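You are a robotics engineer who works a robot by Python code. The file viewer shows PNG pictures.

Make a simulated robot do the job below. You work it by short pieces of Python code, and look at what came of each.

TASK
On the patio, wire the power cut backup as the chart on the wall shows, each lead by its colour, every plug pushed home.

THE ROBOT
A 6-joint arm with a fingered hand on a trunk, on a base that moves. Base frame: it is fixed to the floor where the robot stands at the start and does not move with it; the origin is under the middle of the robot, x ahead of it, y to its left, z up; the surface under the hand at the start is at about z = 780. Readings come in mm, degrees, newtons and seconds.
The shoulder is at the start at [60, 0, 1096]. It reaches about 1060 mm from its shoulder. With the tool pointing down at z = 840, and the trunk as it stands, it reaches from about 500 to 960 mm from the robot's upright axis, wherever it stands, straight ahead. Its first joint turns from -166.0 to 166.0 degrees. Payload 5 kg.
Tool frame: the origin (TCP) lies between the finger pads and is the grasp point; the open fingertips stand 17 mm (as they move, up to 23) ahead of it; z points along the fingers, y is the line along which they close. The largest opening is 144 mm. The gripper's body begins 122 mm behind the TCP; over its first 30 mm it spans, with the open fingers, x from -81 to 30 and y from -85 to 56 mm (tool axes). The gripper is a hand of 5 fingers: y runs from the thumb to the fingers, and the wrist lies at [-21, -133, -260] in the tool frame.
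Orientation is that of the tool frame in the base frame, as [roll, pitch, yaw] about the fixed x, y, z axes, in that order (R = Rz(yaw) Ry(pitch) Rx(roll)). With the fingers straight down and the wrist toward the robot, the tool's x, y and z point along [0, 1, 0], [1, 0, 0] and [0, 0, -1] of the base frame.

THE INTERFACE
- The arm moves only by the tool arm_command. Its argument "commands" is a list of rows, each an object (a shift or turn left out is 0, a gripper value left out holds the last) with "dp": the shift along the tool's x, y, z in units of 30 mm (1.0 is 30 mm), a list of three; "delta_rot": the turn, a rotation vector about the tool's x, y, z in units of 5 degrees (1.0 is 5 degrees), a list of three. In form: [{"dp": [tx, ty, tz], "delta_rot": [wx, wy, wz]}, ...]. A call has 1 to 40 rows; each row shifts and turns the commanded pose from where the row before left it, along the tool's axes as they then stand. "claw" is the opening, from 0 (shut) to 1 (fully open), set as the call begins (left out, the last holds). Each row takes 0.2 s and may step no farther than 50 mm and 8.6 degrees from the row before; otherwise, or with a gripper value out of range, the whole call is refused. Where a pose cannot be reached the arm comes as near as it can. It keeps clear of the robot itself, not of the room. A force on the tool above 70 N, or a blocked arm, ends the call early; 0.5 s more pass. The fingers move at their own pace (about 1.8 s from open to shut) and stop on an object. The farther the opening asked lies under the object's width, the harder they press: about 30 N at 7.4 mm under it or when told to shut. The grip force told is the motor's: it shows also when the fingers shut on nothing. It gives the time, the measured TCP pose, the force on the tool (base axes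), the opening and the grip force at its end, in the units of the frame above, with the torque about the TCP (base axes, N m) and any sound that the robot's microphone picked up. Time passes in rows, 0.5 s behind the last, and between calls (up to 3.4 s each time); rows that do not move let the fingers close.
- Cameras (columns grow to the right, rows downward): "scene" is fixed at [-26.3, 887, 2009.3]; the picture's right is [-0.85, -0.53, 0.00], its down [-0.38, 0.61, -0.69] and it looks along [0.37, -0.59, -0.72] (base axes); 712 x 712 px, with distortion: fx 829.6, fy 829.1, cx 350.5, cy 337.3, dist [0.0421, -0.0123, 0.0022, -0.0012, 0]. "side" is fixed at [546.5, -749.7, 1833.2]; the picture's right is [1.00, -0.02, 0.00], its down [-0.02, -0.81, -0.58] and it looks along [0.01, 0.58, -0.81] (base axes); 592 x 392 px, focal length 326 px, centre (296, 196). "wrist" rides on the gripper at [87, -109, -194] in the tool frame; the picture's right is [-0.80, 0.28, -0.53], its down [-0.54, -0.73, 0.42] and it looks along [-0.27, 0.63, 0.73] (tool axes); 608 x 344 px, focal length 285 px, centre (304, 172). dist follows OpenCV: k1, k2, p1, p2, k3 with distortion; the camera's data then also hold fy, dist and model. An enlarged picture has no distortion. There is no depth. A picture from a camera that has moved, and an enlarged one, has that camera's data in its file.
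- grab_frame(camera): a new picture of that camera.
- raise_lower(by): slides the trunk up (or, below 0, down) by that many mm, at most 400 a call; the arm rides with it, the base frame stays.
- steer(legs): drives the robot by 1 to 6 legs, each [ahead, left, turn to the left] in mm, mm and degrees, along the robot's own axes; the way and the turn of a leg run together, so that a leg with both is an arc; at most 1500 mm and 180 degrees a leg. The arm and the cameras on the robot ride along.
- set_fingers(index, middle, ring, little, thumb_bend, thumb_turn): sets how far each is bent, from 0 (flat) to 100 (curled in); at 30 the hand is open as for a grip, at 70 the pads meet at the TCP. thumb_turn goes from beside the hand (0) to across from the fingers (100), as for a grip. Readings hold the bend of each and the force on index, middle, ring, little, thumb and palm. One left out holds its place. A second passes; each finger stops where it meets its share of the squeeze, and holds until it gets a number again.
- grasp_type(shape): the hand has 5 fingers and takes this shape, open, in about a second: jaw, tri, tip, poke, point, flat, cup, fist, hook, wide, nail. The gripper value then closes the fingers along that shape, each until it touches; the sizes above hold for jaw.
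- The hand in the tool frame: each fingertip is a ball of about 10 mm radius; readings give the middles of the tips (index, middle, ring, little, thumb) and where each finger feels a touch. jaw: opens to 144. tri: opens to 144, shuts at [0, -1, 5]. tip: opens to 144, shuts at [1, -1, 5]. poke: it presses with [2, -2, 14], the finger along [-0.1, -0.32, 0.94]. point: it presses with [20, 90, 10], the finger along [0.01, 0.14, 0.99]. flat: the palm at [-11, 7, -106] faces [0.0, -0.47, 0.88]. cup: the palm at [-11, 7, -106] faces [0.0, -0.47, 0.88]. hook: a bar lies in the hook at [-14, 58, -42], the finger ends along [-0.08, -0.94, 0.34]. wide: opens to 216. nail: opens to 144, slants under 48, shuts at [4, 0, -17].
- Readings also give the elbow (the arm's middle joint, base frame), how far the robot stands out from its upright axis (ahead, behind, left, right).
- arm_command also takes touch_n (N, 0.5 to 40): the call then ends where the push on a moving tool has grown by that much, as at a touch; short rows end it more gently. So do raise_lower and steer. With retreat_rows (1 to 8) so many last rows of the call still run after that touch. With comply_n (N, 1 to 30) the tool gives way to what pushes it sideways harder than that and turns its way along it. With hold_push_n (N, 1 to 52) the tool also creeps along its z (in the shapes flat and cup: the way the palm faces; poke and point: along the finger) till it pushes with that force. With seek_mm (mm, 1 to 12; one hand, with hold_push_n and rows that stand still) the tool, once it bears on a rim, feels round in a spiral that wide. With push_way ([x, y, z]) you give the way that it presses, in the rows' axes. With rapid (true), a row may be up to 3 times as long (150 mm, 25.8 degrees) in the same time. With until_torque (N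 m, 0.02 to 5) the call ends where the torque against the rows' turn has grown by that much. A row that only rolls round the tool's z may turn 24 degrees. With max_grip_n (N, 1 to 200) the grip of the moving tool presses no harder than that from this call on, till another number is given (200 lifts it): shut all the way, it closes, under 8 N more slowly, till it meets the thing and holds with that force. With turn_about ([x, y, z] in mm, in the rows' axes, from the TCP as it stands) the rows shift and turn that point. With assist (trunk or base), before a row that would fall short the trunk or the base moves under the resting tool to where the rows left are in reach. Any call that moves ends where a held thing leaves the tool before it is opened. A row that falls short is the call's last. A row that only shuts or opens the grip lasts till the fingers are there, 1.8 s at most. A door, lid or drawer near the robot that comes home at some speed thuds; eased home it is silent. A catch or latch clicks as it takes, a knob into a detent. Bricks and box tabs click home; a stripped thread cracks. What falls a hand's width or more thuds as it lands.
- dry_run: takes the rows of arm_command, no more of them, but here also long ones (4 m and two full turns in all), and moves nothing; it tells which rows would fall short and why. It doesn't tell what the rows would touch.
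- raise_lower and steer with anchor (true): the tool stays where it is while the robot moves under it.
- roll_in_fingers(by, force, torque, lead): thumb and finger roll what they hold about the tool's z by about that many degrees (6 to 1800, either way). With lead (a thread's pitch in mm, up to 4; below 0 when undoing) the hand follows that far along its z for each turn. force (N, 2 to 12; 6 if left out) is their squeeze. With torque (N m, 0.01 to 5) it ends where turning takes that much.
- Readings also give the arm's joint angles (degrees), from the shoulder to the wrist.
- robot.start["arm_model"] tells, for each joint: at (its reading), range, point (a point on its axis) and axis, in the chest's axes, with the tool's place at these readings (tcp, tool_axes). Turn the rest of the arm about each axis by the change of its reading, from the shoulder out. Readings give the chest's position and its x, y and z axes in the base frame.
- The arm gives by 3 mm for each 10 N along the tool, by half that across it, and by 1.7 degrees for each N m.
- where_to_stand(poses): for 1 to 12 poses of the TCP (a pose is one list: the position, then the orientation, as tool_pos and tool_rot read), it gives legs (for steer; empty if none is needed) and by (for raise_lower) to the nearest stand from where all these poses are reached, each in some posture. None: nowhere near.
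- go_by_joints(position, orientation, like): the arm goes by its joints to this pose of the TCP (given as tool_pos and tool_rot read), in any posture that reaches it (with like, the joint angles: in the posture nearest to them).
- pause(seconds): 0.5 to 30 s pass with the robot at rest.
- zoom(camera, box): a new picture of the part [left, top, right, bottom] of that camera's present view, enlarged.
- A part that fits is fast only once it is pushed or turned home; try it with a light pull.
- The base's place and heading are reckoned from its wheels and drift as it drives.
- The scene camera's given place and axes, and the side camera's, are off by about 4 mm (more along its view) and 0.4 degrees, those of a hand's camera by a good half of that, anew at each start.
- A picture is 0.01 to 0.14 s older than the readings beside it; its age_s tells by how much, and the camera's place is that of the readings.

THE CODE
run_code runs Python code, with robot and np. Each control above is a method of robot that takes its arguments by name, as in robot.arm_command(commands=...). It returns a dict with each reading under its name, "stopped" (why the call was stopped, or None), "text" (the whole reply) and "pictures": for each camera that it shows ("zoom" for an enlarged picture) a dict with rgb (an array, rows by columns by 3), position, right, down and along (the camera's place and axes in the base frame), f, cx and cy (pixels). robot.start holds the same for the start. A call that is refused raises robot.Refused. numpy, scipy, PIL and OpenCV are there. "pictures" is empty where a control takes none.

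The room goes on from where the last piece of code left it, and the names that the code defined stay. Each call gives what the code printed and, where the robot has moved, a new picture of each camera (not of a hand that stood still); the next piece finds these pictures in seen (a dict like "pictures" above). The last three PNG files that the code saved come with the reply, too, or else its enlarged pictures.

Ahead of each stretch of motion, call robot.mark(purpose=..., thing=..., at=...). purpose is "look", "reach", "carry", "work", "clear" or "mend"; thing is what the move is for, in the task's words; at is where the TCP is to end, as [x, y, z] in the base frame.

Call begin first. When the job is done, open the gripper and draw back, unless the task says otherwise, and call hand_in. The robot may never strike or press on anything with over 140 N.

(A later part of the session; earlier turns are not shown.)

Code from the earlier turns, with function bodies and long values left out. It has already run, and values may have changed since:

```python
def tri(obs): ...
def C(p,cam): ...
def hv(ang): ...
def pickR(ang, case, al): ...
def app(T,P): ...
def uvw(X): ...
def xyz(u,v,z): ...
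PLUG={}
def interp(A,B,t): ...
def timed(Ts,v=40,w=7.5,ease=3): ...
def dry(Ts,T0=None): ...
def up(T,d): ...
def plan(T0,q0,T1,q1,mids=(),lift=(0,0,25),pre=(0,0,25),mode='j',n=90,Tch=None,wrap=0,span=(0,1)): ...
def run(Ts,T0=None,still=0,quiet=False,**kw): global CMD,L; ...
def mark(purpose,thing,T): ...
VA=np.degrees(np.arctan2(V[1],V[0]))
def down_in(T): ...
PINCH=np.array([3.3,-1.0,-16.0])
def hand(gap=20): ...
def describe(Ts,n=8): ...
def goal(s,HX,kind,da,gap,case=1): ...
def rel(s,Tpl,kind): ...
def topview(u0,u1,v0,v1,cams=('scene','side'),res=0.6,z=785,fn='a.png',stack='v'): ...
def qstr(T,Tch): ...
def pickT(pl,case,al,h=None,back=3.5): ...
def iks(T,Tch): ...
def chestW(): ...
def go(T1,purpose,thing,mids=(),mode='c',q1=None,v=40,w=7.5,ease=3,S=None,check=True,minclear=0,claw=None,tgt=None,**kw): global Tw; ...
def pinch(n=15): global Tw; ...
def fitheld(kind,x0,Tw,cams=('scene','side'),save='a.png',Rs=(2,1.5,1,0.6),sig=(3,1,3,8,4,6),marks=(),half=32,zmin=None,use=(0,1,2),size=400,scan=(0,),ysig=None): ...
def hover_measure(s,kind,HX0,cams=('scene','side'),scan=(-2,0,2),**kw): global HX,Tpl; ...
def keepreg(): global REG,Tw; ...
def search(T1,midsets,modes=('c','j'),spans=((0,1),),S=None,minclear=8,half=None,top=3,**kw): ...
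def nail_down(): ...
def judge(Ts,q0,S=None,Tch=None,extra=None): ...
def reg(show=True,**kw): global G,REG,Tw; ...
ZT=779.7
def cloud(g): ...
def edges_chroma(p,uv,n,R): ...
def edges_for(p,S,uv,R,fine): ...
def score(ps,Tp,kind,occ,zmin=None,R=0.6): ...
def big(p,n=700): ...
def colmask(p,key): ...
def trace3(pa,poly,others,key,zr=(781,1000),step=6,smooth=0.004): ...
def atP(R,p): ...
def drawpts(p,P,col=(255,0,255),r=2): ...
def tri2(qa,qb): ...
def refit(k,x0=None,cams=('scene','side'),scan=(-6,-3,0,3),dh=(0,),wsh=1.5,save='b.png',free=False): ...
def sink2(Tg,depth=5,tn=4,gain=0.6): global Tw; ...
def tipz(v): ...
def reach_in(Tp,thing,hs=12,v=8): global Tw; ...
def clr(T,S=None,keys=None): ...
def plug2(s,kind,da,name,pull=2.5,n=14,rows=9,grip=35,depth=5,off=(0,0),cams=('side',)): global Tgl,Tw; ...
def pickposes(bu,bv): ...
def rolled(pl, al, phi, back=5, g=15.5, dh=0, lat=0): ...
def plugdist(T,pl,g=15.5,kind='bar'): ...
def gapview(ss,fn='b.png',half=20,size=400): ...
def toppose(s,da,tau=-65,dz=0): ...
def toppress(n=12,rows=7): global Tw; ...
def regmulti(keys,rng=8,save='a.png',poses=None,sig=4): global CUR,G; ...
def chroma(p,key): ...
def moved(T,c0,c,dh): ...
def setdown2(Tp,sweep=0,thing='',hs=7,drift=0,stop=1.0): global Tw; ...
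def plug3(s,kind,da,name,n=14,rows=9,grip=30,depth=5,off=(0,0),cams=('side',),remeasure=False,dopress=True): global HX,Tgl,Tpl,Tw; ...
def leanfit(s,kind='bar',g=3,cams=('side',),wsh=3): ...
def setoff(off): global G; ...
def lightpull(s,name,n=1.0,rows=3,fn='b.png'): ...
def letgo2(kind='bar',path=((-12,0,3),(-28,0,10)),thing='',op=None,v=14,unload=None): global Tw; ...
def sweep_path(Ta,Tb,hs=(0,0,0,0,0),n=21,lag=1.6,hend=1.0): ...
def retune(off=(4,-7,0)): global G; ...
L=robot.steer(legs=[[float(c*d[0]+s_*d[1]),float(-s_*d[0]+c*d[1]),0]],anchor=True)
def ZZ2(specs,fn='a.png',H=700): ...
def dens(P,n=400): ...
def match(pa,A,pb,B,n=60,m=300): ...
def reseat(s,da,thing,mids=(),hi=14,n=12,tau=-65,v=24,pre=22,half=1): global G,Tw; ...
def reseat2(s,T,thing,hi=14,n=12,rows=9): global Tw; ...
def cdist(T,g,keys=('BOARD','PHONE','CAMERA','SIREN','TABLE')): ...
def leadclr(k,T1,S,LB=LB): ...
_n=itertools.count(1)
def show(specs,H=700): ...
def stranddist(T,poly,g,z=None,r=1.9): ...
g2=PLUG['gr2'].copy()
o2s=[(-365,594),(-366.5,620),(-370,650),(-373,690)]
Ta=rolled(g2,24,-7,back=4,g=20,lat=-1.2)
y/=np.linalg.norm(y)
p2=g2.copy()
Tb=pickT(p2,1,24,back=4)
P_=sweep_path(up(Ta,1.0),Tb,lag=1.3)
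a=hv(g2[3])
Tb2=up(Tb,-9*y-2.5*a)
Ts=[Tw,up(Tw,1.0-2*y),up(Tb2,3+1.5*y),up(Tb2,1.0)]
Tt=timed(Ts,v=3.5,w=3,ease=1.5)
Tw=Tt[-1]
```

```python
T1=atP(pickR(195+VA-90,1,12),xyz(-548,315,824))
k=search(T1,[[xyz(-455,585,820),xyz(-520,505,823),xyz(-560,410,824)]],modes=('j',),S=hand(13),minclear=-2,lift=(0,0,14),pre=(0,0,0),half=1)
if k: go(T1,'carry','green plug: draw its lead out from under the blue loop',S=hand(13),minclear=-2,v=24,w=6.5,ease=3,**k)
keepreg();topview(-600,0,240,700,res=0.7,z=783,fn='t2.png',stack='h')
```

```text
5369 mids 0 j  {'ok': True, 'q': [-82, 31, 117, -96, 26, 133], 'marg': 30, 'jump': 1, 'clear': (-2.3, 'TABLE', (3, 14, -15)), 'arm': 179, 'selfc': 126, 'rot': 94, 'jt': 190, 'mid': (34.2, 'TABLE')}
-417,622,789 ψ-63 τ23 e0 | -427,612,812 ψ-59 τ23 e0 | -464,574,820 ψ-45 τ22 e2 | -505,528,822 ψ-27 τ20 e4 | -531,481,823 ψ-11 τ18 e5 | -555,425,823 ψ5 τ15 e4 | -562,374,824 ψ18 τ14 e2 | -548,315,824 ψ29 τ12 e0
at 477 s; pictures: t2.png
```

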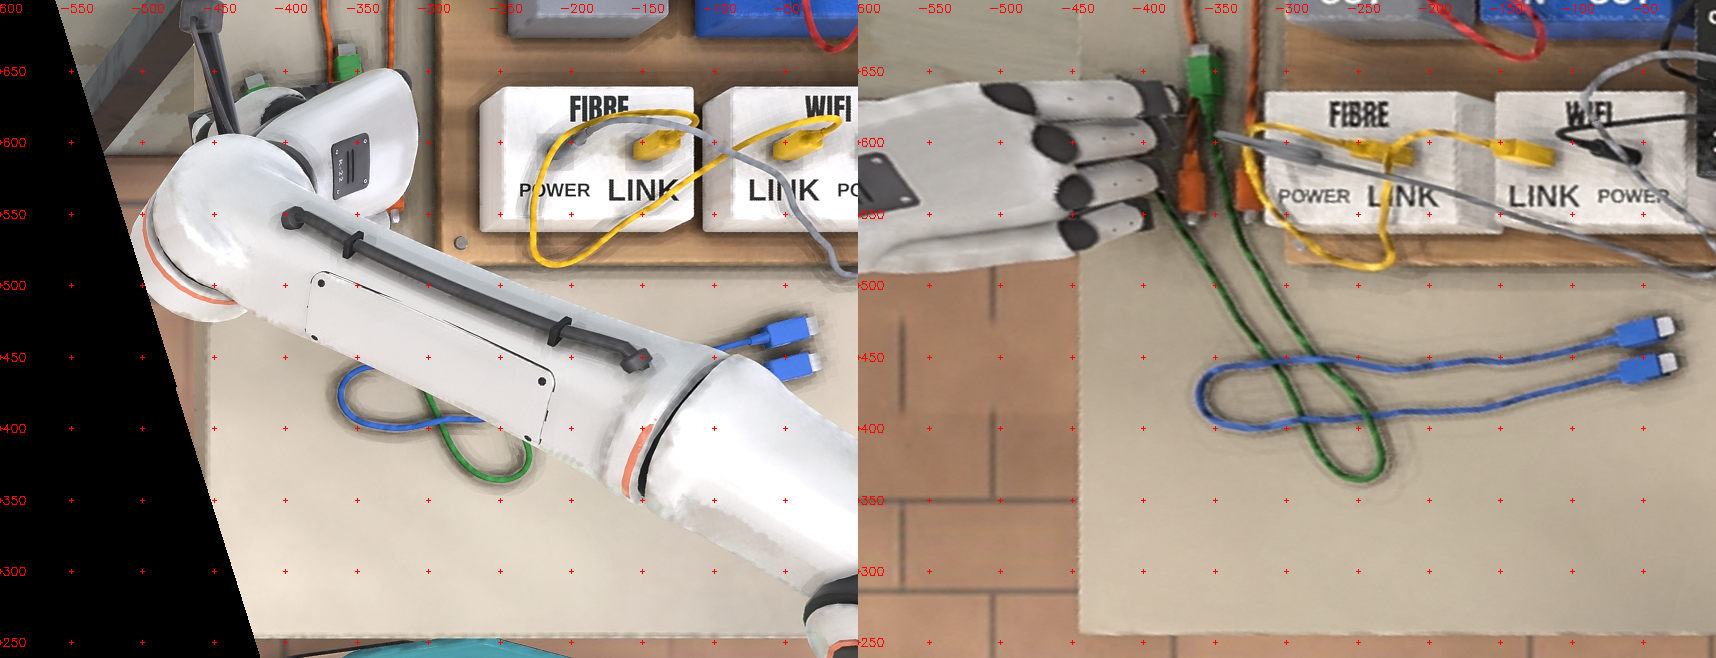

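```python
k=search(T1,[[xyz(-455,585,820),xyz(-520,505,823),xyz(-560,410,824)]],modes=('j',),S=hand(13),minclear=-3,lift=(0,0,14),pre=(0,0,0),half=1)
if k: go(T1,'carry','green plug: draw its lead out from under the blue loop',S=hand(13),minclear=-3,v=24,w=6.5,ease=3,**k)
keepreg();topview(-600,0,240,700,res=0.7,z=783,fn='t3.png',stack='h')
```

```text
386 mids 0 j  {'ok': True, 'q': [-82, 31, 117, -96, 26, 133], 'marg': 30, 'jump': 1, 'clear': (-2.3, 'TABLE', (3, 14, -15)), 'arm': 179, 'selfc': 126, 'rot': 94, 'jt': 190, 'mid': (34.2, 'TABLE')}
-417,622,789 ψ-63 τ23 e0 | -427,612,812 ψ-59 τ23 e0 | -464,574,820 ψ-45 τ22 e2 | -505,528,822 ψ-27 τ20 e4 | -531,481,823 ψ-11 τ18 e5 | -555,425,823 ψ5 τ15 e4 | -562,374,824 ψ18 τ14 e2 | -548,315,824 ψ29 τ12 e0
19 {'ok': True, 'q': [-82, 31, 117, -96, 26, 133], 'marg': 30, 'jump': 1, 'clear': (-2.3, 'TABLE', (3, 14, -15)), 'arm': 179, 'selfc': 127, 'rot': 94, 'jt': 190, 'mid': (35.2, 'TABLE')}
t481.3 pinch[160.3 615.1 825.9] psi/tau[29.6 12.2] F[0.0, -0.5, -0.3] Tq[0.0, 0.0, -0.02] gap10.3 grip7.4 ff[6.8, 0.0, 0.0, 0.0, 6.5] tips[[4.0, 15.4, -16.2], [4.1, -16.9, -18.6]] q[-82  31 116 -95  25 132] err[-6.9  5.5  1.9] [-0.   0.4  0. ]  {'touch': [[1.3, 6.9, -12.8], None, None, None, [2.2, -9.1, -13.9]], "joints allow a turn about the tool's z of": [180.0, -10.0]}
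at 481 s; pictures: scene, wrist, side, t3.png
```

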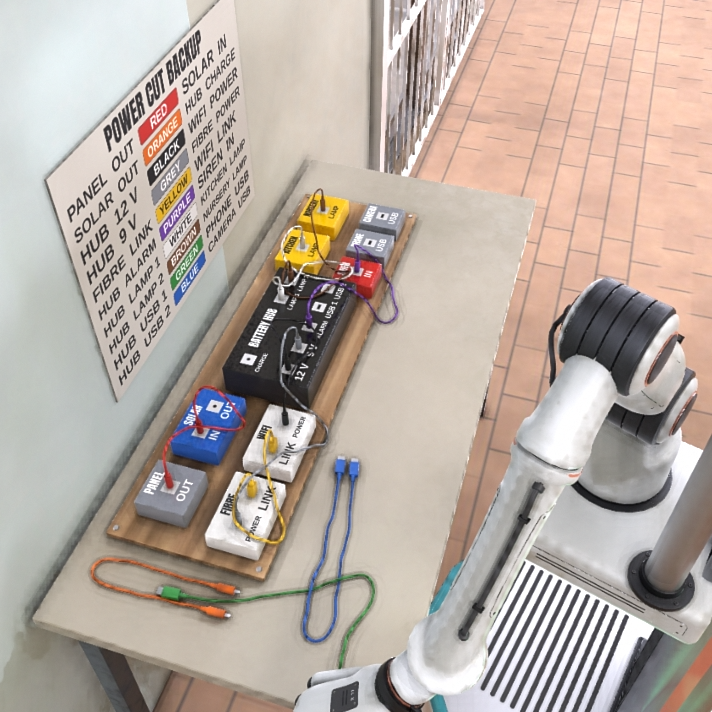

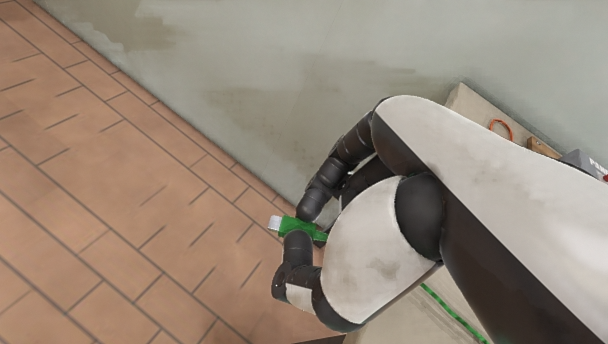

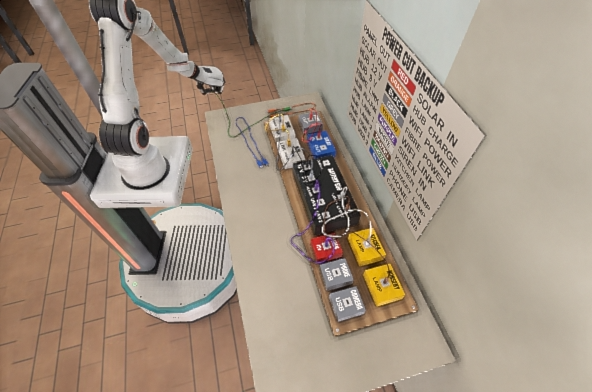

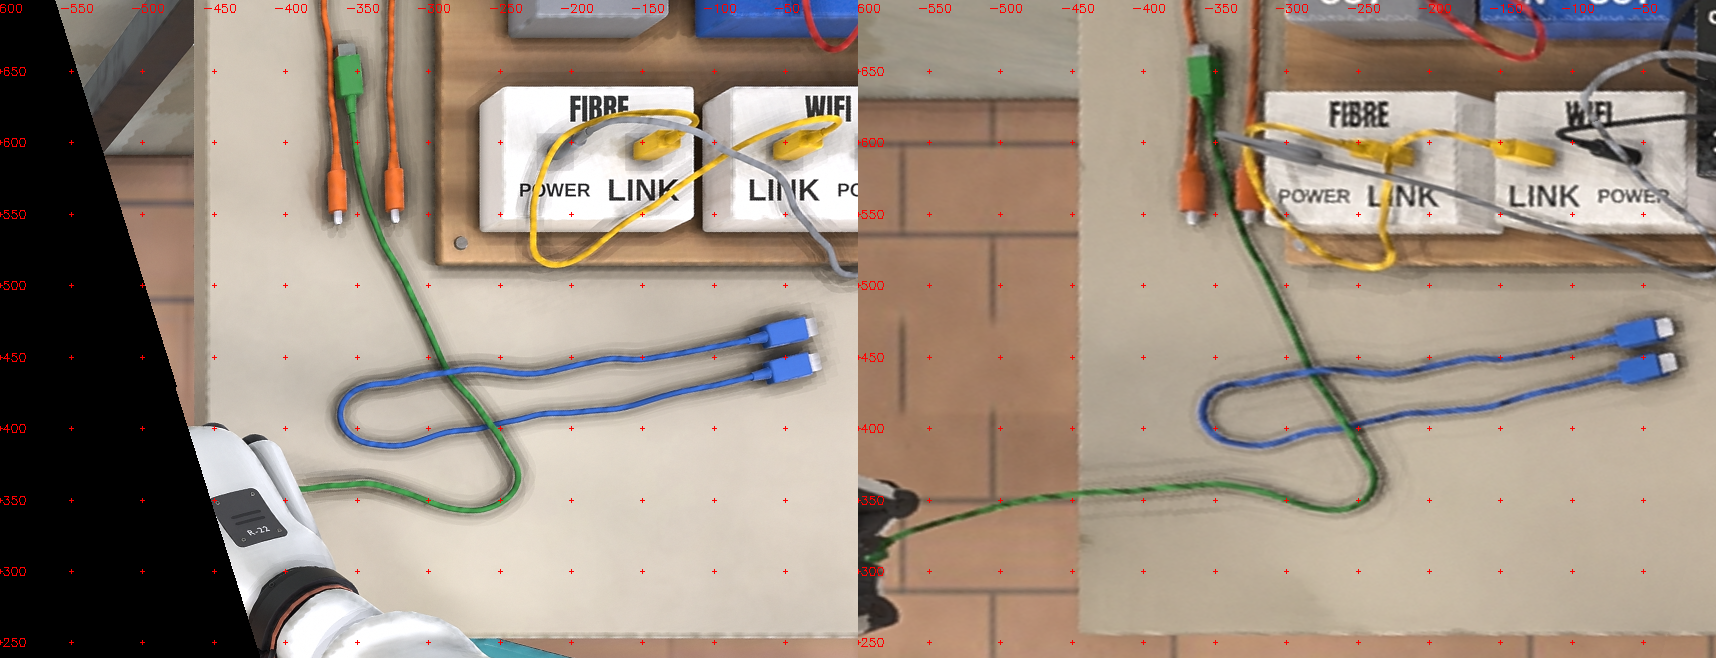

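```python
def tract(way,Lc=640,p=(-356,641),corner=(-304,507)):
    P=dens(np.array(way,float),300);p=np.array(p,float);c=np.array(corner,float);out=[];past=False
    for h in P:
        if not past:
            d=np.linalg.norm(c-p)+np.linalg.norm(h-c) if np.cross(c-p,h-c)>0 else np.linalg.norm(h-p);tgt=c if np.cross(c-p,h-c)>0 else h
            if d>Lc:
                m=d-Lc;r=np.linalg.norm(tgt-p)
                if m>=r: p=c.copy();past=True
                else: p=p+(tgt-p)/r*m
        if past:
            d=np.linalg.norm(h-p)
            if d>Lc: p=p+(h-p)/d*(d-Lc)
        out.append(np.r_[h,p,np.degrees(np.arctan2(*(p-h)[::-1]))])
    return np.array(out)
for way in ([(-548,315),(-250,330),(-50,360),(170,310),(330,190),(450,40),(600,40),(700,180)],[(-548,315),(-250,330),(-50,360),(170,310),(330,190),(470,80),(640,110),(720,280)],[(-548,315),(-250,330),(-50,360),(170,310),(350,230),(620,170)]):
    o=tract(way);print(way);print('   ',[tuple(r[2:].round().astype(int).tolist()) for r in o[130::14]],o[-1].round())
for (u_,v_,z_),ang_,tau in [((170,310,850),280,0),((330,190,850),300,0),((450,40,850),320,0),((450,40,850),290,-10),((600,40,850),300,-10),((700,180,850),290,-20),((640,110,850),290,-20),((720,280,870),270,-30)]:
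    print((u_,v_),ang_,tau,qstr(atP(pickR(ang_+VA-90,1,tau),xyz(u_,v_,z_)),chestW()))
pa=seen['scene'];pb=seen['side']
print(uvw(tri([(C(pa,'scene'),np.array([521.,394.])),(C(pb,'side'),np.array([180.,200.]))])[0]),uvw(tri([(C(pa,'scene'),np.array([581.,394.])),(C(pb,'side'),np.array([181.,200.]))])[0]))
```

```text
[(-548, 315), (-250, 330), (-50, 360), (170, 310), (330, 190), (450, 40), (600, 40), (700, 180)]
    [(-356, 641, 145), (-356, 641, 147), (-338, 594, 151), (-314, 532, 154), (-268, 490, 154), (-210, 461, 152), (-151, 427, 148), (-100, 394, 147), (-56, 366, 149), (1, 335, 153), (42, 314, 155), (62, 306, 161), (71, 304, 168)] [700. 180.  72. 303. 169.]
[(-548, 315), (-250, 330), (-50, 360), (170, 310), (330, 190), (470, 80), (640, 110), (720, 280)]
    [(-356, 641, 146), (-356, 641, 147), (-333, 583, 152), (-309, 520, 154), (-255, 484, 154), (-193, 452, 152), (-131, 417, 150), (-80, 388, 151), (-24, 360, 155), (28, 337, 159), (57, 327, 162), (73, 323, 168), (81, 321, 176)] [720. 280.  81. 321. 176.]
[(-548, 315), (-250, 330), (-50, 360), (170, 310), (350, 230), (620, 170)]
    [(-356, 641, 139), (-356, 641, 143), (-356, 641, 145), (-356, 641, 147), (-343, 607, 150), (-322, 554, 154), (-298, 505, 157), (-247, 483, 157), (-196, 461, 158), (-145, 440, 158), (-93, 420, 159), (-41, 400, 160), (12, 381, 161)] [620. 170.  15. 380. 161.]
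(170, 310) 280 0 [28, 24, 121, 0, 81, 179]x / [28, 24, 121, -134, -81, 45] self94 arm261
(330, 190) 300 0 [46, 30, 110, -27, 92, 152] / [46, 30, 110, -153, -92, 27] self91 arm261
(450, 40) 320 0 [62, 34, 103, -48, 90, 129] / [62, 34, 103, -175, -90, 2]x self117 arm276
(450, 40) 290 -10 [71, 41, 92, -34, 104, 129] / [71, 41, 92, -149, -104, 14] self102 arm313
(600, 40) 300 -10 [71, 66, 46, -57, 134, 102] / [71, 66, 46, -138, -134, 22] self67 arm303
(700, 180) 290 -20 none
(640, 110) 290 -20 none
(720, 280) 270 -30 none
[128.65 158.52 887.05] [138.41 111.42 898.04]
at 481 s; pictures: none, as the robot has not moved
```

```python
mids=[xyz(-420,285,835),xyz(-260,335,845),xyz(-60,365,848),xyz(170,315,845),xyz(340,205,840),xyz(480,130,838)]
o=tract([(-548,315)]+[uvw(m)[:2] for m in mids]+[(615,135)]);print([tuple(r[2:].round().astype(int).tolist()) for r in o[180::12]],o[-1].round())
for ang_,tau in[(285,0),(300,0),(300,-10),(315,-5)]: print(ang_,tau,qstr(atP(pickR(ang_+VA-90,1,tau),xyz(615,135,838)),chestW()))
T1=atP(pickR(300+VA-90,1,0),xyz(615,135,838))
k=search(T1,[mids],modes=('j',),S=hand(13),minclear=5,lift=(0,0,0),pre=(0,0,0),half=-1)
T2=atP(pickR(280+VA-90,1,0),xyz(170,315,845));k2=search(T2,[mids[:3]],modes=('j',),S=hand(13),minclear=5,lift=(0,0,0),pre=(0,0,0),half=-1)
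```

```text
[(-349, 622, 149), (-331, 577, 153), (-314, 532, 155), (-283, 498, 156), (-238, 477, 155), (-192, 455, 154), (-146, 432, 153), (-104, 411, 154), (-65, 393, 156), (-24, 375, 158)] [615. 135.  16. 360. 159.]
285 0 [63, 78, 25, -65, 152, 114] / [63, 78, 25, -118, -152, 60] self57 arm256
300 0 [60, 72, 36, -62, 138, 112] / [60, 72, 36, -136, -138, 38] self66 arm251
300 -10 [64, 78, 24, -70, 155, 92] / [64, 78, 24, -117, -155, 45] self51 arm258
315 -5 [60, 69, 41, -62, 132, 102] / [60, 69, 41, -145, -132, 18] self69 arm252
970 mids 0 j  {'ok': True, 'q': [60, 72, 36, -136, -138, 38], 'marg': 1, 'jump': 6, 'clear': (52.1, 'TABLE', (8, 45, -31)), 'arm': 220, 'selfc': 61, 'rot': 122, 'jt': 678, 'mid': (52.1, 'TABLE')}
-547,313,824 ψ29 τ12 e0 | -399,284,836 ψ42 τ7 e-7 | -240,339,845 ψ46 τ9 e-11 | -47,362,847 ψ52 τ15 e-10 | 132,324,845 ψ62 τ17 e0 | 303,230,840 ψ85 τ8 e9 | 444,143,838 ψ109 τ0 e10 | 615,135,838 ψ134 τ0 e0
636 mids 0 j  {'ok': True, 'q': [28, 25, 120, -134, -80, 45], 'marg': 6, 'jump': 3, 'clear': (52.6, 'TABLE', (8, 45, -31)), 'arm': 231, 'selfc': 82, 'rot': 93, 'jt': 426, 'mid': (52.6, 'TABLE')}
-547,313,824 ψ29 τ12 e0 | -459,293,832 ψ41 τ7 e-4 | -372,289,838 ψ56 τ3 e-7 | -266,333,844 ψ71 τ2 e-9 | -166,358,846 ψ86 τ2 e-10 | -52,363,847 ψ102 τ2 e-7 | 49,343,847 ψ112 τ2 e-3 | 170,315,845 ψ114 τ0 e0
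at 481 s; pictures: none, as the robot has not moved
```

```python
def chainplan(segs,half):
    Tch=chestW();T0=Tw;q0=np.array(L['joint angles'],float);Ts=[]
    for T1,mids,lift,pre,hf in segs:
        q1=[q for q in iks(T1,Tch) if q[5]*(hf or half)>0][0];t,ok=plan(T0,q0,T1,q1,mids=mids,mode='j',Tch=Tch,lift=lift,pre=pre,n=60);assert ok
        Ts+=t if not Ts else t[1:];T0,q0=T1,q1
    return Ts
def gochain(Ts,purpose,thing,S,v=32,w=6.5,ease=4,minclear=3,tgt=None,dorun=True,**kw):
    global Tw
    j=judge(Ts,L['joint angles'],S,chestW());Tt=timed(Ts,v=v,w=w,ease=ease);print(len(Tt),j);describe(Ts)
    d=dry(Tt[:40],Tw);print(d[:150])
    if not j['ok'] or j['marg']<1 or j['clear'][0]<minclear or j['arm']<20 or not d.startswith('every') or not dorun: print('NOT RUN');return False
    mark(purpose,thing,Ts[-1] if tgt is None else tgt);run(Tt,T0=Tw,**kw);Tw=Ts[-1].copy();return not L['stopped']
z3=(0,0,0)
TA=atP(pickR(278+VA-90,1,0),xyz(-60,368,848));TB=atP(pickR(300+VA-90,1,0),xyz(615,135,838))
Ts=chainplan([(TA,[xyz(-420,288,835),xyz(-250,342,845)],z3,z3,0),(TB,[xyz(170,318,845),xyz(340,208,840),xyz(480,135,838)],z3,z3,0)],-1)
gochain(Ts,'carry','green plug: draw its lead clear of the blue lead',hand(13),v=36,w=7)
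keepreg();topview(-420,200,240,700,res=0.7,z=783,fn='t4.png',stack='h')
```

```text
39 {'ok': True, 'q': [60, 72, 36, -136, -138, 38], 'marg': 9, 'jump': 3, 'clear': (52.1, 'TABLE', (8, 45, -31)), 'arm': 220, 'selfc': 68, 'rot': 151, 'jt': 647, 'mid': (52.1, 'TABLE')}
-547,313,824 ψ29 τ12 e0 | -424,288,834 ψ54 τ5 e-6 | -286,330,843 ψ85 τ3 e-8 | -140,360,847 ψ109 τ1 e-3 | 47,348,846 ψ101 τ1 e3 | 251,273,842 ψ100 τ0 e10 | 427,156,838 ψ115 τ-4 e11 | 615,135,838 ψ134 τ0 e0
every row is in reach
t490.4 pinch[ 288.9 -554.1  839.4] psi/tau[134.8  -0.3] F[-0.3, 0.1, 0.1] Tq[0.01, 0.01, 0.0] gap8.5 grip7.6 ff[7.5, 0.0, 0.1, 0.0, 7.6] tips[[4.5, 15.1, -14.6], [4.1, -16.9, -18.6]] q[  60   71   37 -137 -138   38] err[3.7 7.2 1.4] [-0.1 -0.6  0.2]  {'touch': [[-0.7, 7.0, -8.4], None, None, None, [-0.9, -8.6, -7.9]], "joints allow a turn about the tool's z of": [360.0, -20.0]}
at 491 s; pictures: scene, wrist, side, t4.png
```

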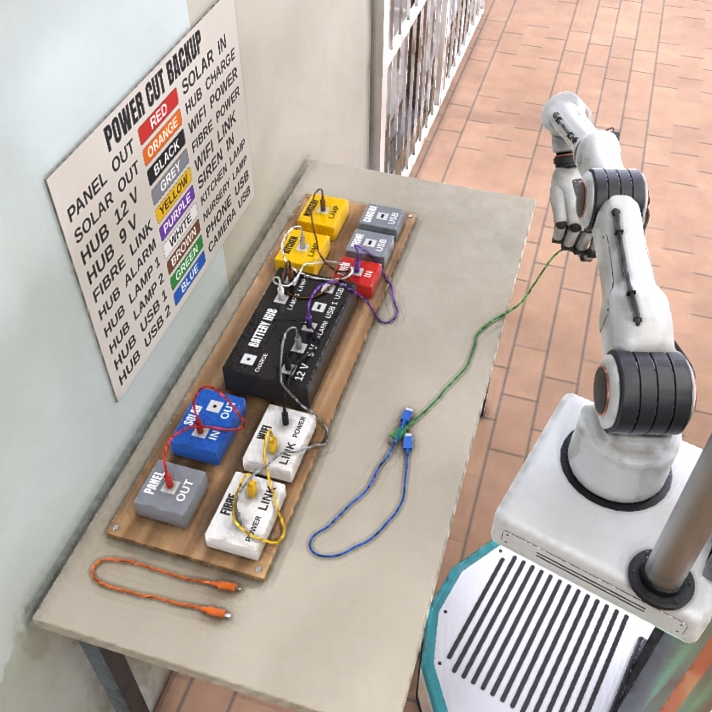

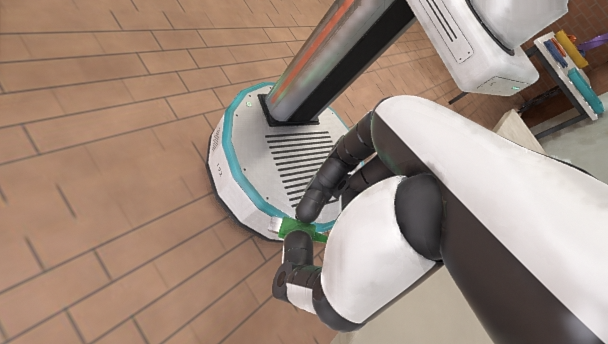

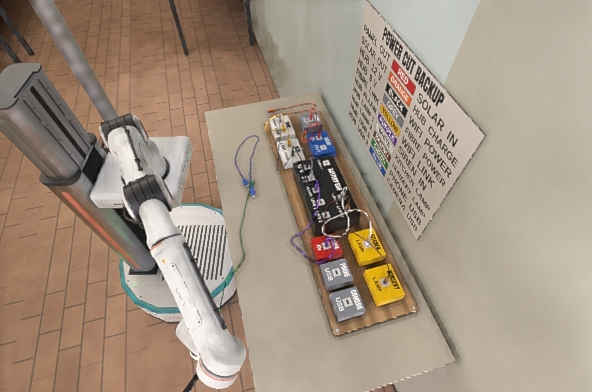

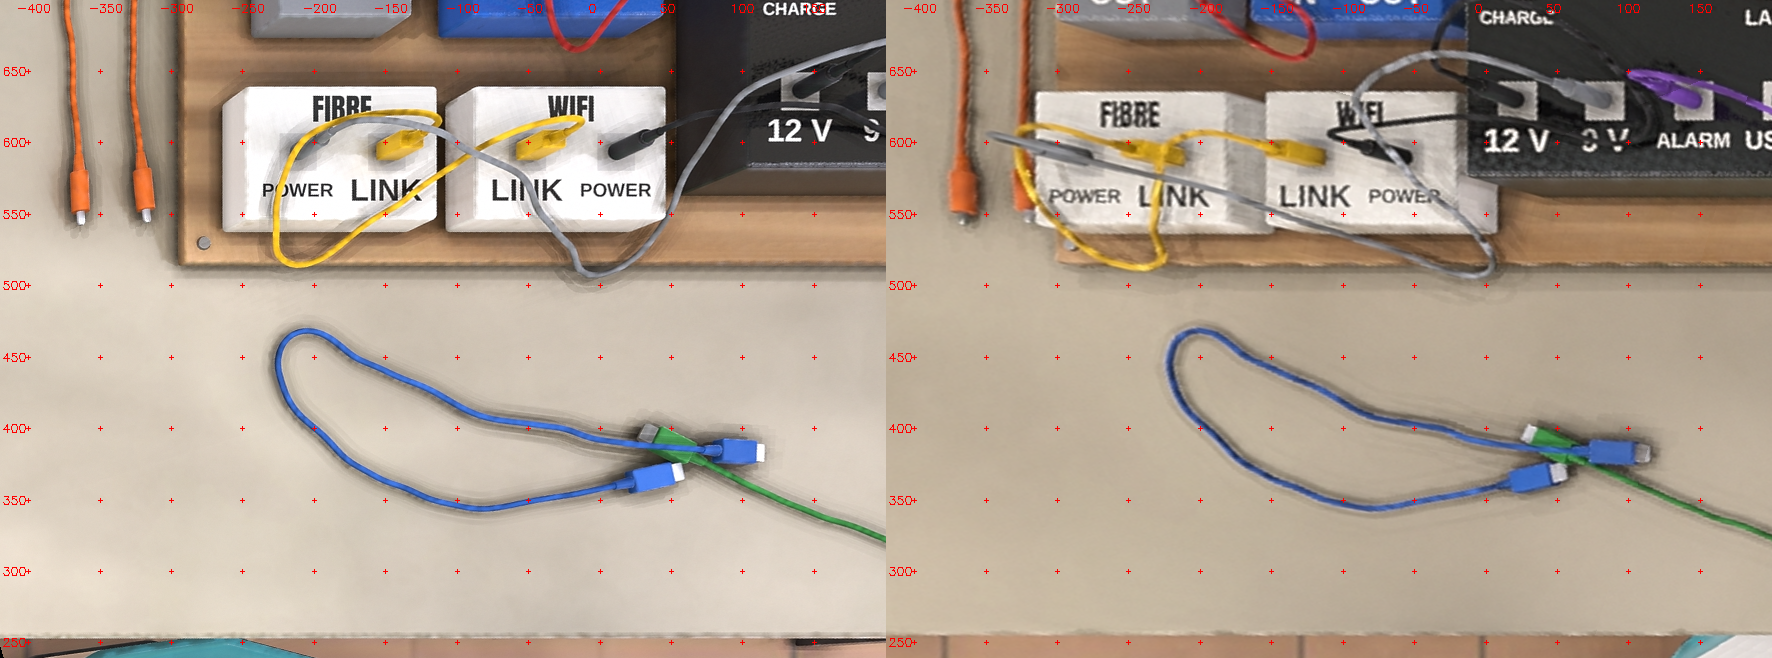

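```python
show([('scene',[370,392,435,457]),('side',[232,170,272,210])],H=600)
CUR='gr';HX,Tpl=fitheld('usb',[4,-0.6,-7,23,-4,0],Tw,scan=(-3,0,3),cams=(),sig=(3,1,3,8,8,10),save='v%d.png'%next(_n))
```

```text
held [ 2.26 -1.26 -8.02 25.19 -3.62 -3.99] back 2.5 [(125, 0.95)] [[-0.0, 0.0]]
at 491 s; pictures: v4.png, v5.png
```

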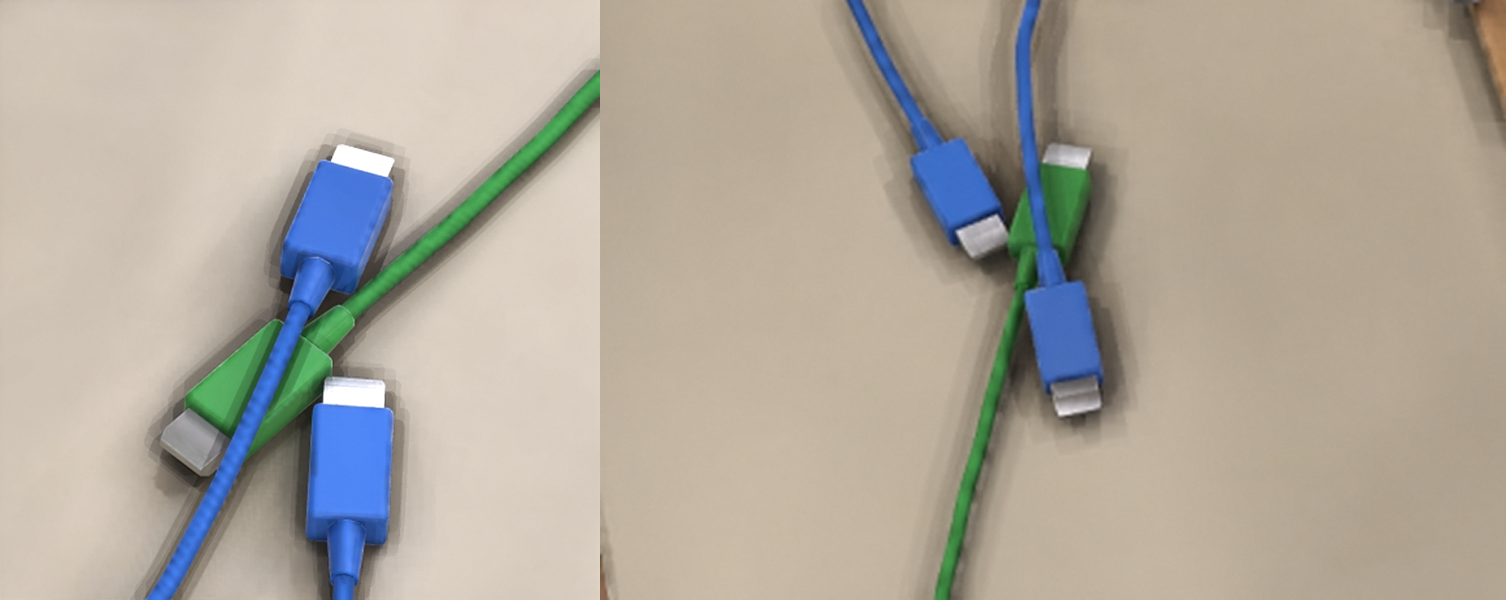

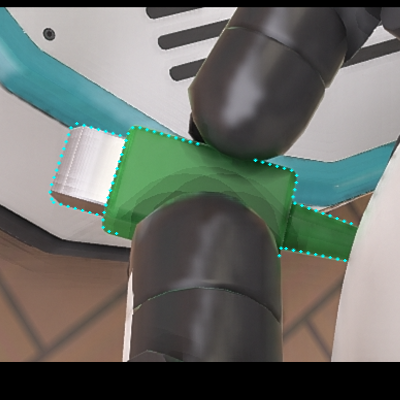

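```python
T1=atP(pickR(305+VA-90,1,2),xyz(620,-58,832))
Ts=chainplan([(T1,[xyz(588,55,835),xyz(572,-8,832)],z3,z3,0)],-1)
gochain(Ts,'carry','green plug: draw its lead clear of the blue lead',hand(13),v=32,w=6,ease=2.5)
keepreg();topview(-250,400,240,520,res=0.45,z=783,fn='t5.png',stack='v')
```

```text
9 {'ok': True, 'q': [74, 62, 54, -162, -115, 10], 'marg': 2, 'jump': 1, 'clear': (99.0, 'PANEL', (4, 22, -17)), 'arm': 251, 'selfc': 68, 'rot': 15, 'jt': 134, 'mid': (99.0, 'PANEL')}
614,140,840 ψ134 τ0 e0 | 603,109,838 ψ133 τ0 e1 | 594,78,836 ψ133 τ0 e3 | 585,45,834 ψ134 τ0 e4 | 577,14,832 ψ135 τ-1 e4 | 571,-12,832 ψ137 τ-1 e5 | 585,-34,832 ψ139 τ0 e3 | 620,-58,832 ψ139 τ2 e0
every row is in reach
t492.9 pinch[  97.3 -612.6  830.3] psi/tau[139.8   1.5] F[-1.0, -0.3, -0.4] Tq[0.0, -0.02, 0.01] gap7.0 grip8.6 ff[14.7, 0.0, 0.0, 0.0, 15.1] tips[[6.0, 13.6, -14.8], [4.1, -15.2, -17.4]] q[  74   63   54 -162 -116    9] err[-2.3  2.1 -1.7] [ 0.1 -0.6  0.2]  {'touch': [[0.5, 6.9, -8.3], None, None, None, [1.3, -8.9, -8.1]], "joints allow a turn about the tool's z of": [210.0, 0.0]}
at 493 s; pictures: scene, wrist, side, t5.png
```

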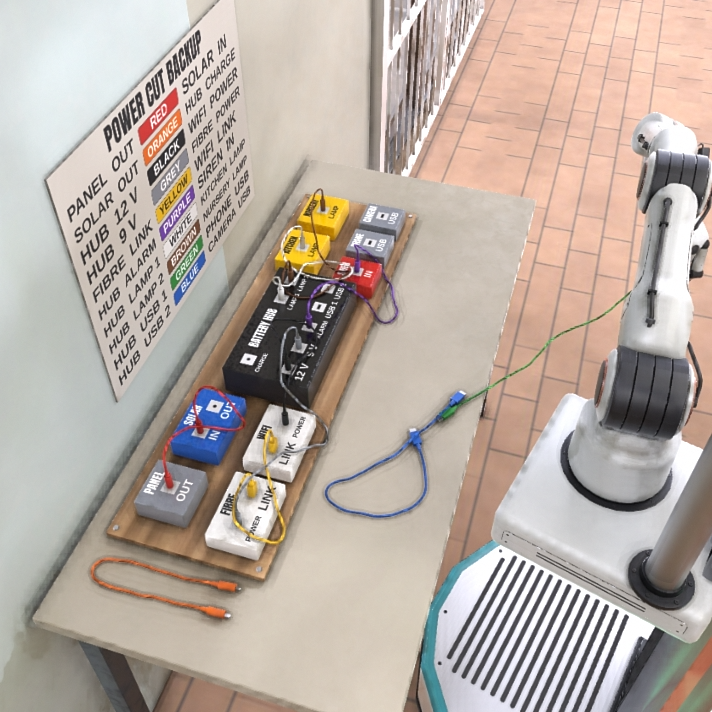

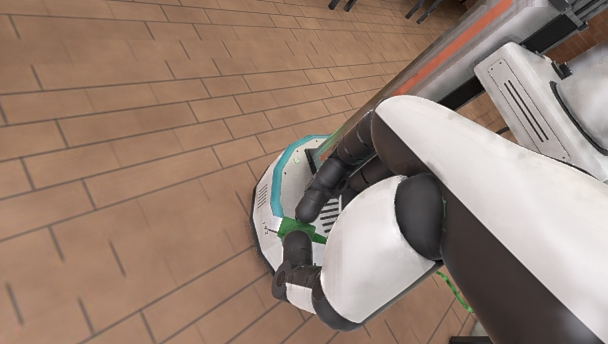

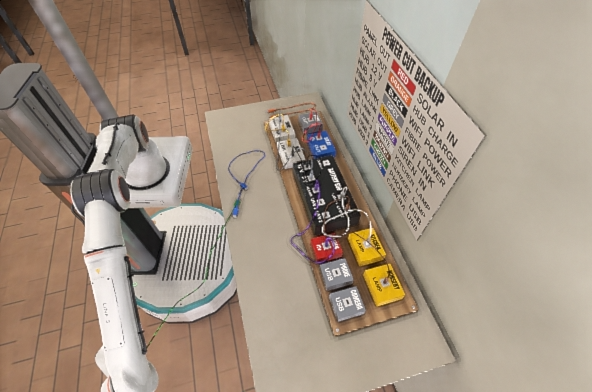

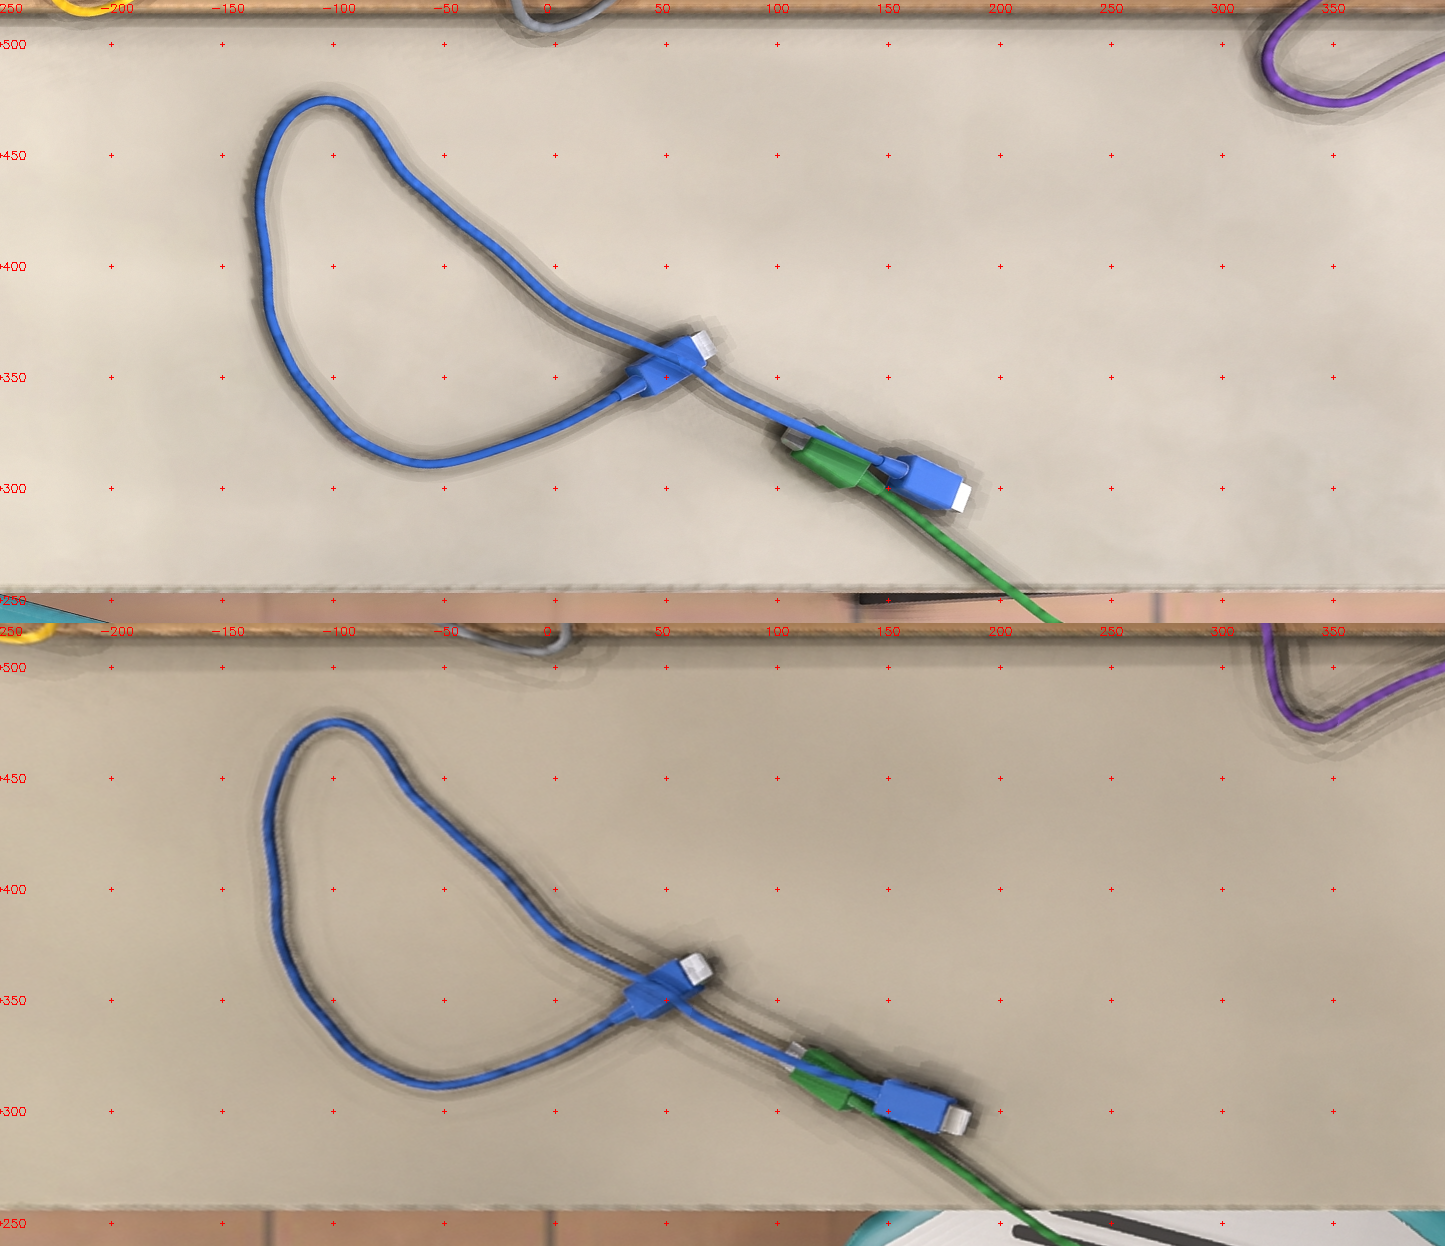

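```python
CUR='gr';HX,Tpl=fitheld('usb',[2.5,-0.8,-7,25,-4,-3],Tw,scan=(-3,0,3),cams=(),sig=(3,1,3,8,8,10),save='v%d.png'%next(_n))
s='PHONE';HXp=HX.copy();Tg=goal(s,HXp,'usb',0,19);print(clr(goal(s,HXp,'usb',0,-9),hand(8)),qstr(Tg,chestW()))
k=search(up(Tg,3),[[xyz(610,70,950),xyz(570,230,1020),xyz(520,450,985)]],modes=('j',),S=hand(8),minclear=5,lift=(0,0,0),pre=(0,0,25),half=-1)
```

```text
held [ 2.56 -1.52 -7.61 24.33 -1.36 -4.54] back 2.8 [(119, 0.95)] [[-0.0, 0.0]]
[(4.3, 'PHONE'), (9.6, 'CAMERA'), (11.0, 'SIREN'), (32.7, 'TABLE')] [48, 70, 53, 37, 105, 129] / [48, 70, 53, -77, -105, 15] self101 arm157
426 mids 0 j  {'ok': True, 'q': [48, 69, 53, -77, -105, 16], 'marg': 2, 'jump': 2, 'clear': (37.4, 'relief SIREN', (10, 55, -47)), 'arm': 182, 'selfc': 87, 'rot': 88, 'jt': 234, 'mid': (56.1, 'relief SIREN')}
621,-60,831 ψ139 τ1 e0 | 617,13,908 ψ137 τ-1 e-8 | 605,96,966 ψ131 τ-11 e-18 | 577,202,1016 ψ120 τ-28 e-24 | 550,308,1014 ψ110 τ-44 e-20 | 522,432,989 ψ103 τ-55 e-10 | 511,534,943 ψ101 τ-63 e-3 | 509,572,873 ψ100 τ-65 e1
at 493 s; pictures: v6.png
```

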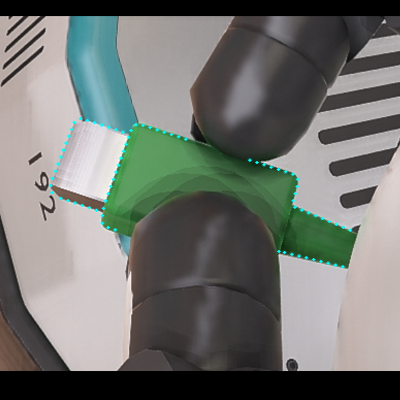

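```python
go(up(Tg,3),'carry','green plug to PHONE USB',S=hand(8),minclear=5,v=32,w=6.5,ease=4,**k)
retune((3,-8,0));reg(rng=12);CUR='gr';e=hover_measure(s,'usb',HXp)
```

```text
28 {'ok': True, 'q': [48, 69, 53, -77, -105, 16], 'marg': 2, 'jump': 1, 'clear': (37.4, 'relief SIREN', (10, 55, -47)), 'arm': 165, 'selfc': 87, 'rot': 88, 'jt': 234, 'mid': (63.4, 'relief SIREN')}
t499.2 pinch[ 681.4 -341.1  872.2] psi/tau[100.6 -66.1] F[0.0, 0.3, -0.1] Tq[-0.01, 0.02, 0.01] gap6.9 grip7.6 ff[7.7, 0.1, 0.0, 0.0, 8.5] tips[[3.3, 14.2, -15.4], [4.0, -17.1, -17.4]] q[  48   70   52  -76 -106   16] err[-0.3  7.9 -1. ] [ 0.4 -0.3  0.6]  {'touch': [[-1.2, 6.6, -7.8], None, None, None, [-1.4, -8.3, -7.1]], "joints allow a turn about the tool's z of": [220.0, -120.0]}
pnp [-3.51 -2.04 -3.23  0.07 -0.25 -0.18] sd [0.25 0.21 0.06] SIREN:0.9 PHONE:1.0 KITCHEN:0.7 NURSERY:0.6 
pnp [ 0.03  0.03 -0.01  0.01  0.   -0.  ] sd [0.25 0.21 0.07] SIREN:0.9 PHONE:1.0 KITCHEN:0.6 NURSERY:0.6 
held [  1.54  -0.43  -4.97  23.29  -2.85 -10.55] back 2.7 [(124, 0.94), (30, 0.37), (54, 0.85)] [[-0.0, -0.0], [-0.0, -0.0], [0.1, -0.1]]
tip-socket (u,v,z) [ 0.2   0.09 18.9 ] lean(u,v) deg [ 1.  -0.9] yaw 6.3
at 499 s; pictures: scene, wrist, side, a.png
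```

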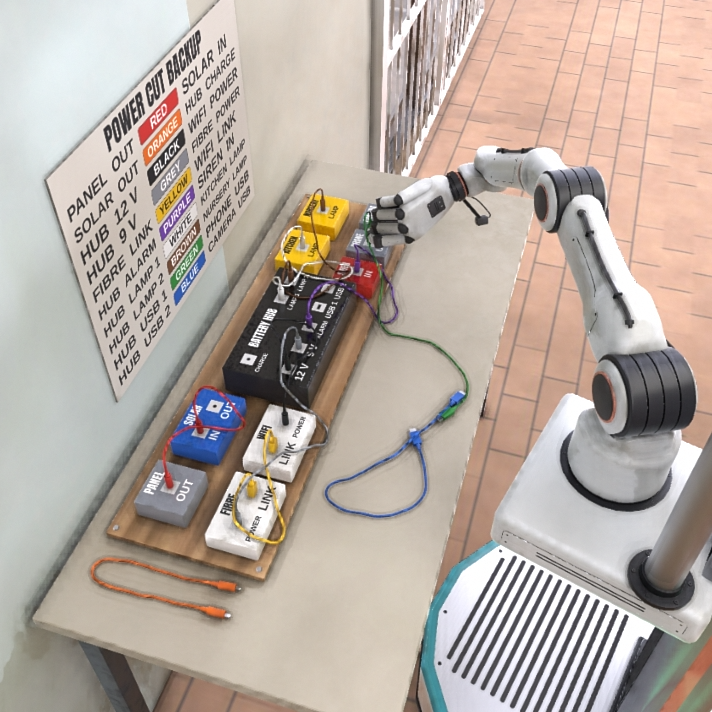

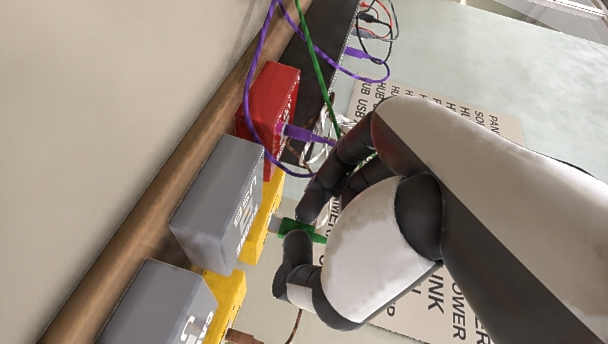

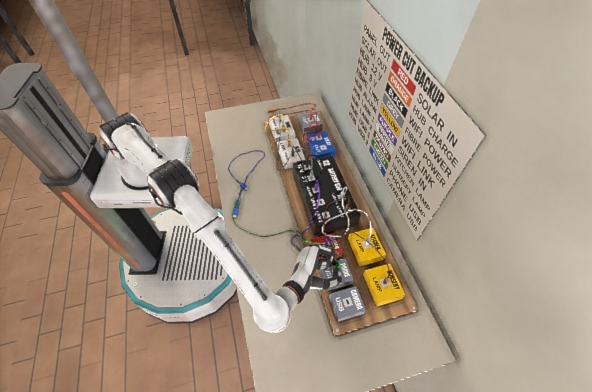

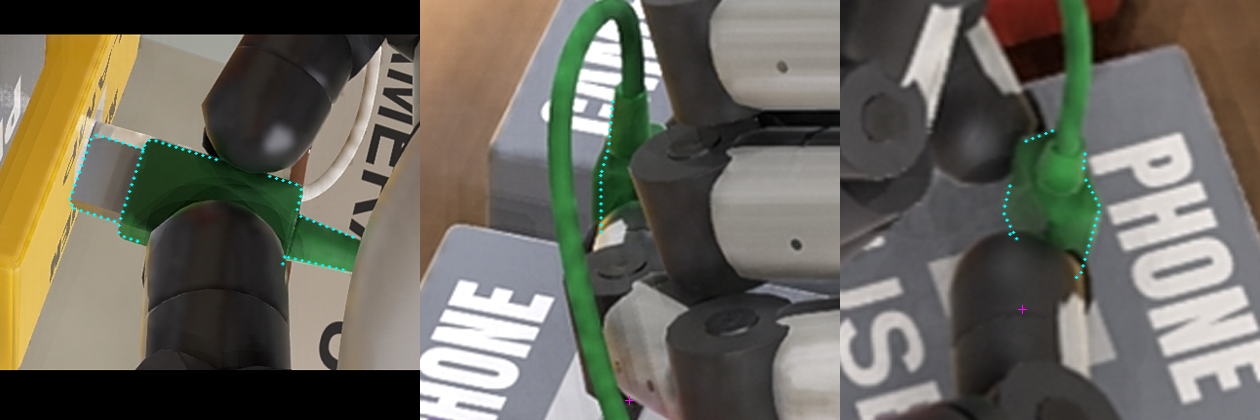

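```python
HX,Tpl=fitheld('usb',HX,Tw,cams=('side',),sig=(3,1,3,8,8,12),save=None);rel(s,Tpl,'usb')
h=plug3('PHONE','usb',0,('green','PHONE USB'),grip=30,rows=10,remeasure=True,cams=('side',),dopress=False);print(h)
```

```text
held [  1.5   -0.35  -4.84  23.31  -2.87 -11.82] back 2.7 [(124, 0.94), (54, 0.87)] [[-0.0, 0.0], [0.0, -0.1]]
tip-socket (u,v,z) [ 0.13  0.25 18.89] lean(u,v) deg [ 1.1 -0.9] yaw 7.5
seated clearance [(5.1, 'PHONE'), (9.9, 'CAMERA'), (11.2, 'SIREN'), (26.0, 'TABLE')]
pnp [-3.26 -0.82 -0.11  0.05  0.03  0.03] sd [1.56 0.8  0.19] PHONE:1.0 
at 3.5: reading [0.46 0.29 4.41] camera [ 0.42 -3.07  4.29] [-0.1, -0.4, -0.8]
held [  0.73   0.81  -2.59  23.14  -3.12 -12.36] back 2.8 [(123, 0.79), (83, 0.7)] [[-0.0, -0.0], [0.1, -0.1]]
tip-socket (u,v,z) [-0.11 -0.75  4.18] lean(u,v) deg [ 0.3 -0.6] yaw 0.4
entered: tool vs rim pose [-0.14 -0.21 -1.8 ] F(u,v,z) [-1.51 -0.23  2.5 ] stop 
pnp: no plates in view
held [  0.45   1.49  -2.11  21.42  -4.85 -13.77] back 2.2 [(104, 0.64), (83, 0.73)] [[0.0, -0.0], [0.2, 0.1]]
tip-socket (u,v,z) [-0.19 -0.37 -1.68] lean(u,v) deg [ 1.6 -2.7] yaw 2.0
at 503 s; pictures: scene, wrist, side, c.png, a.png
```

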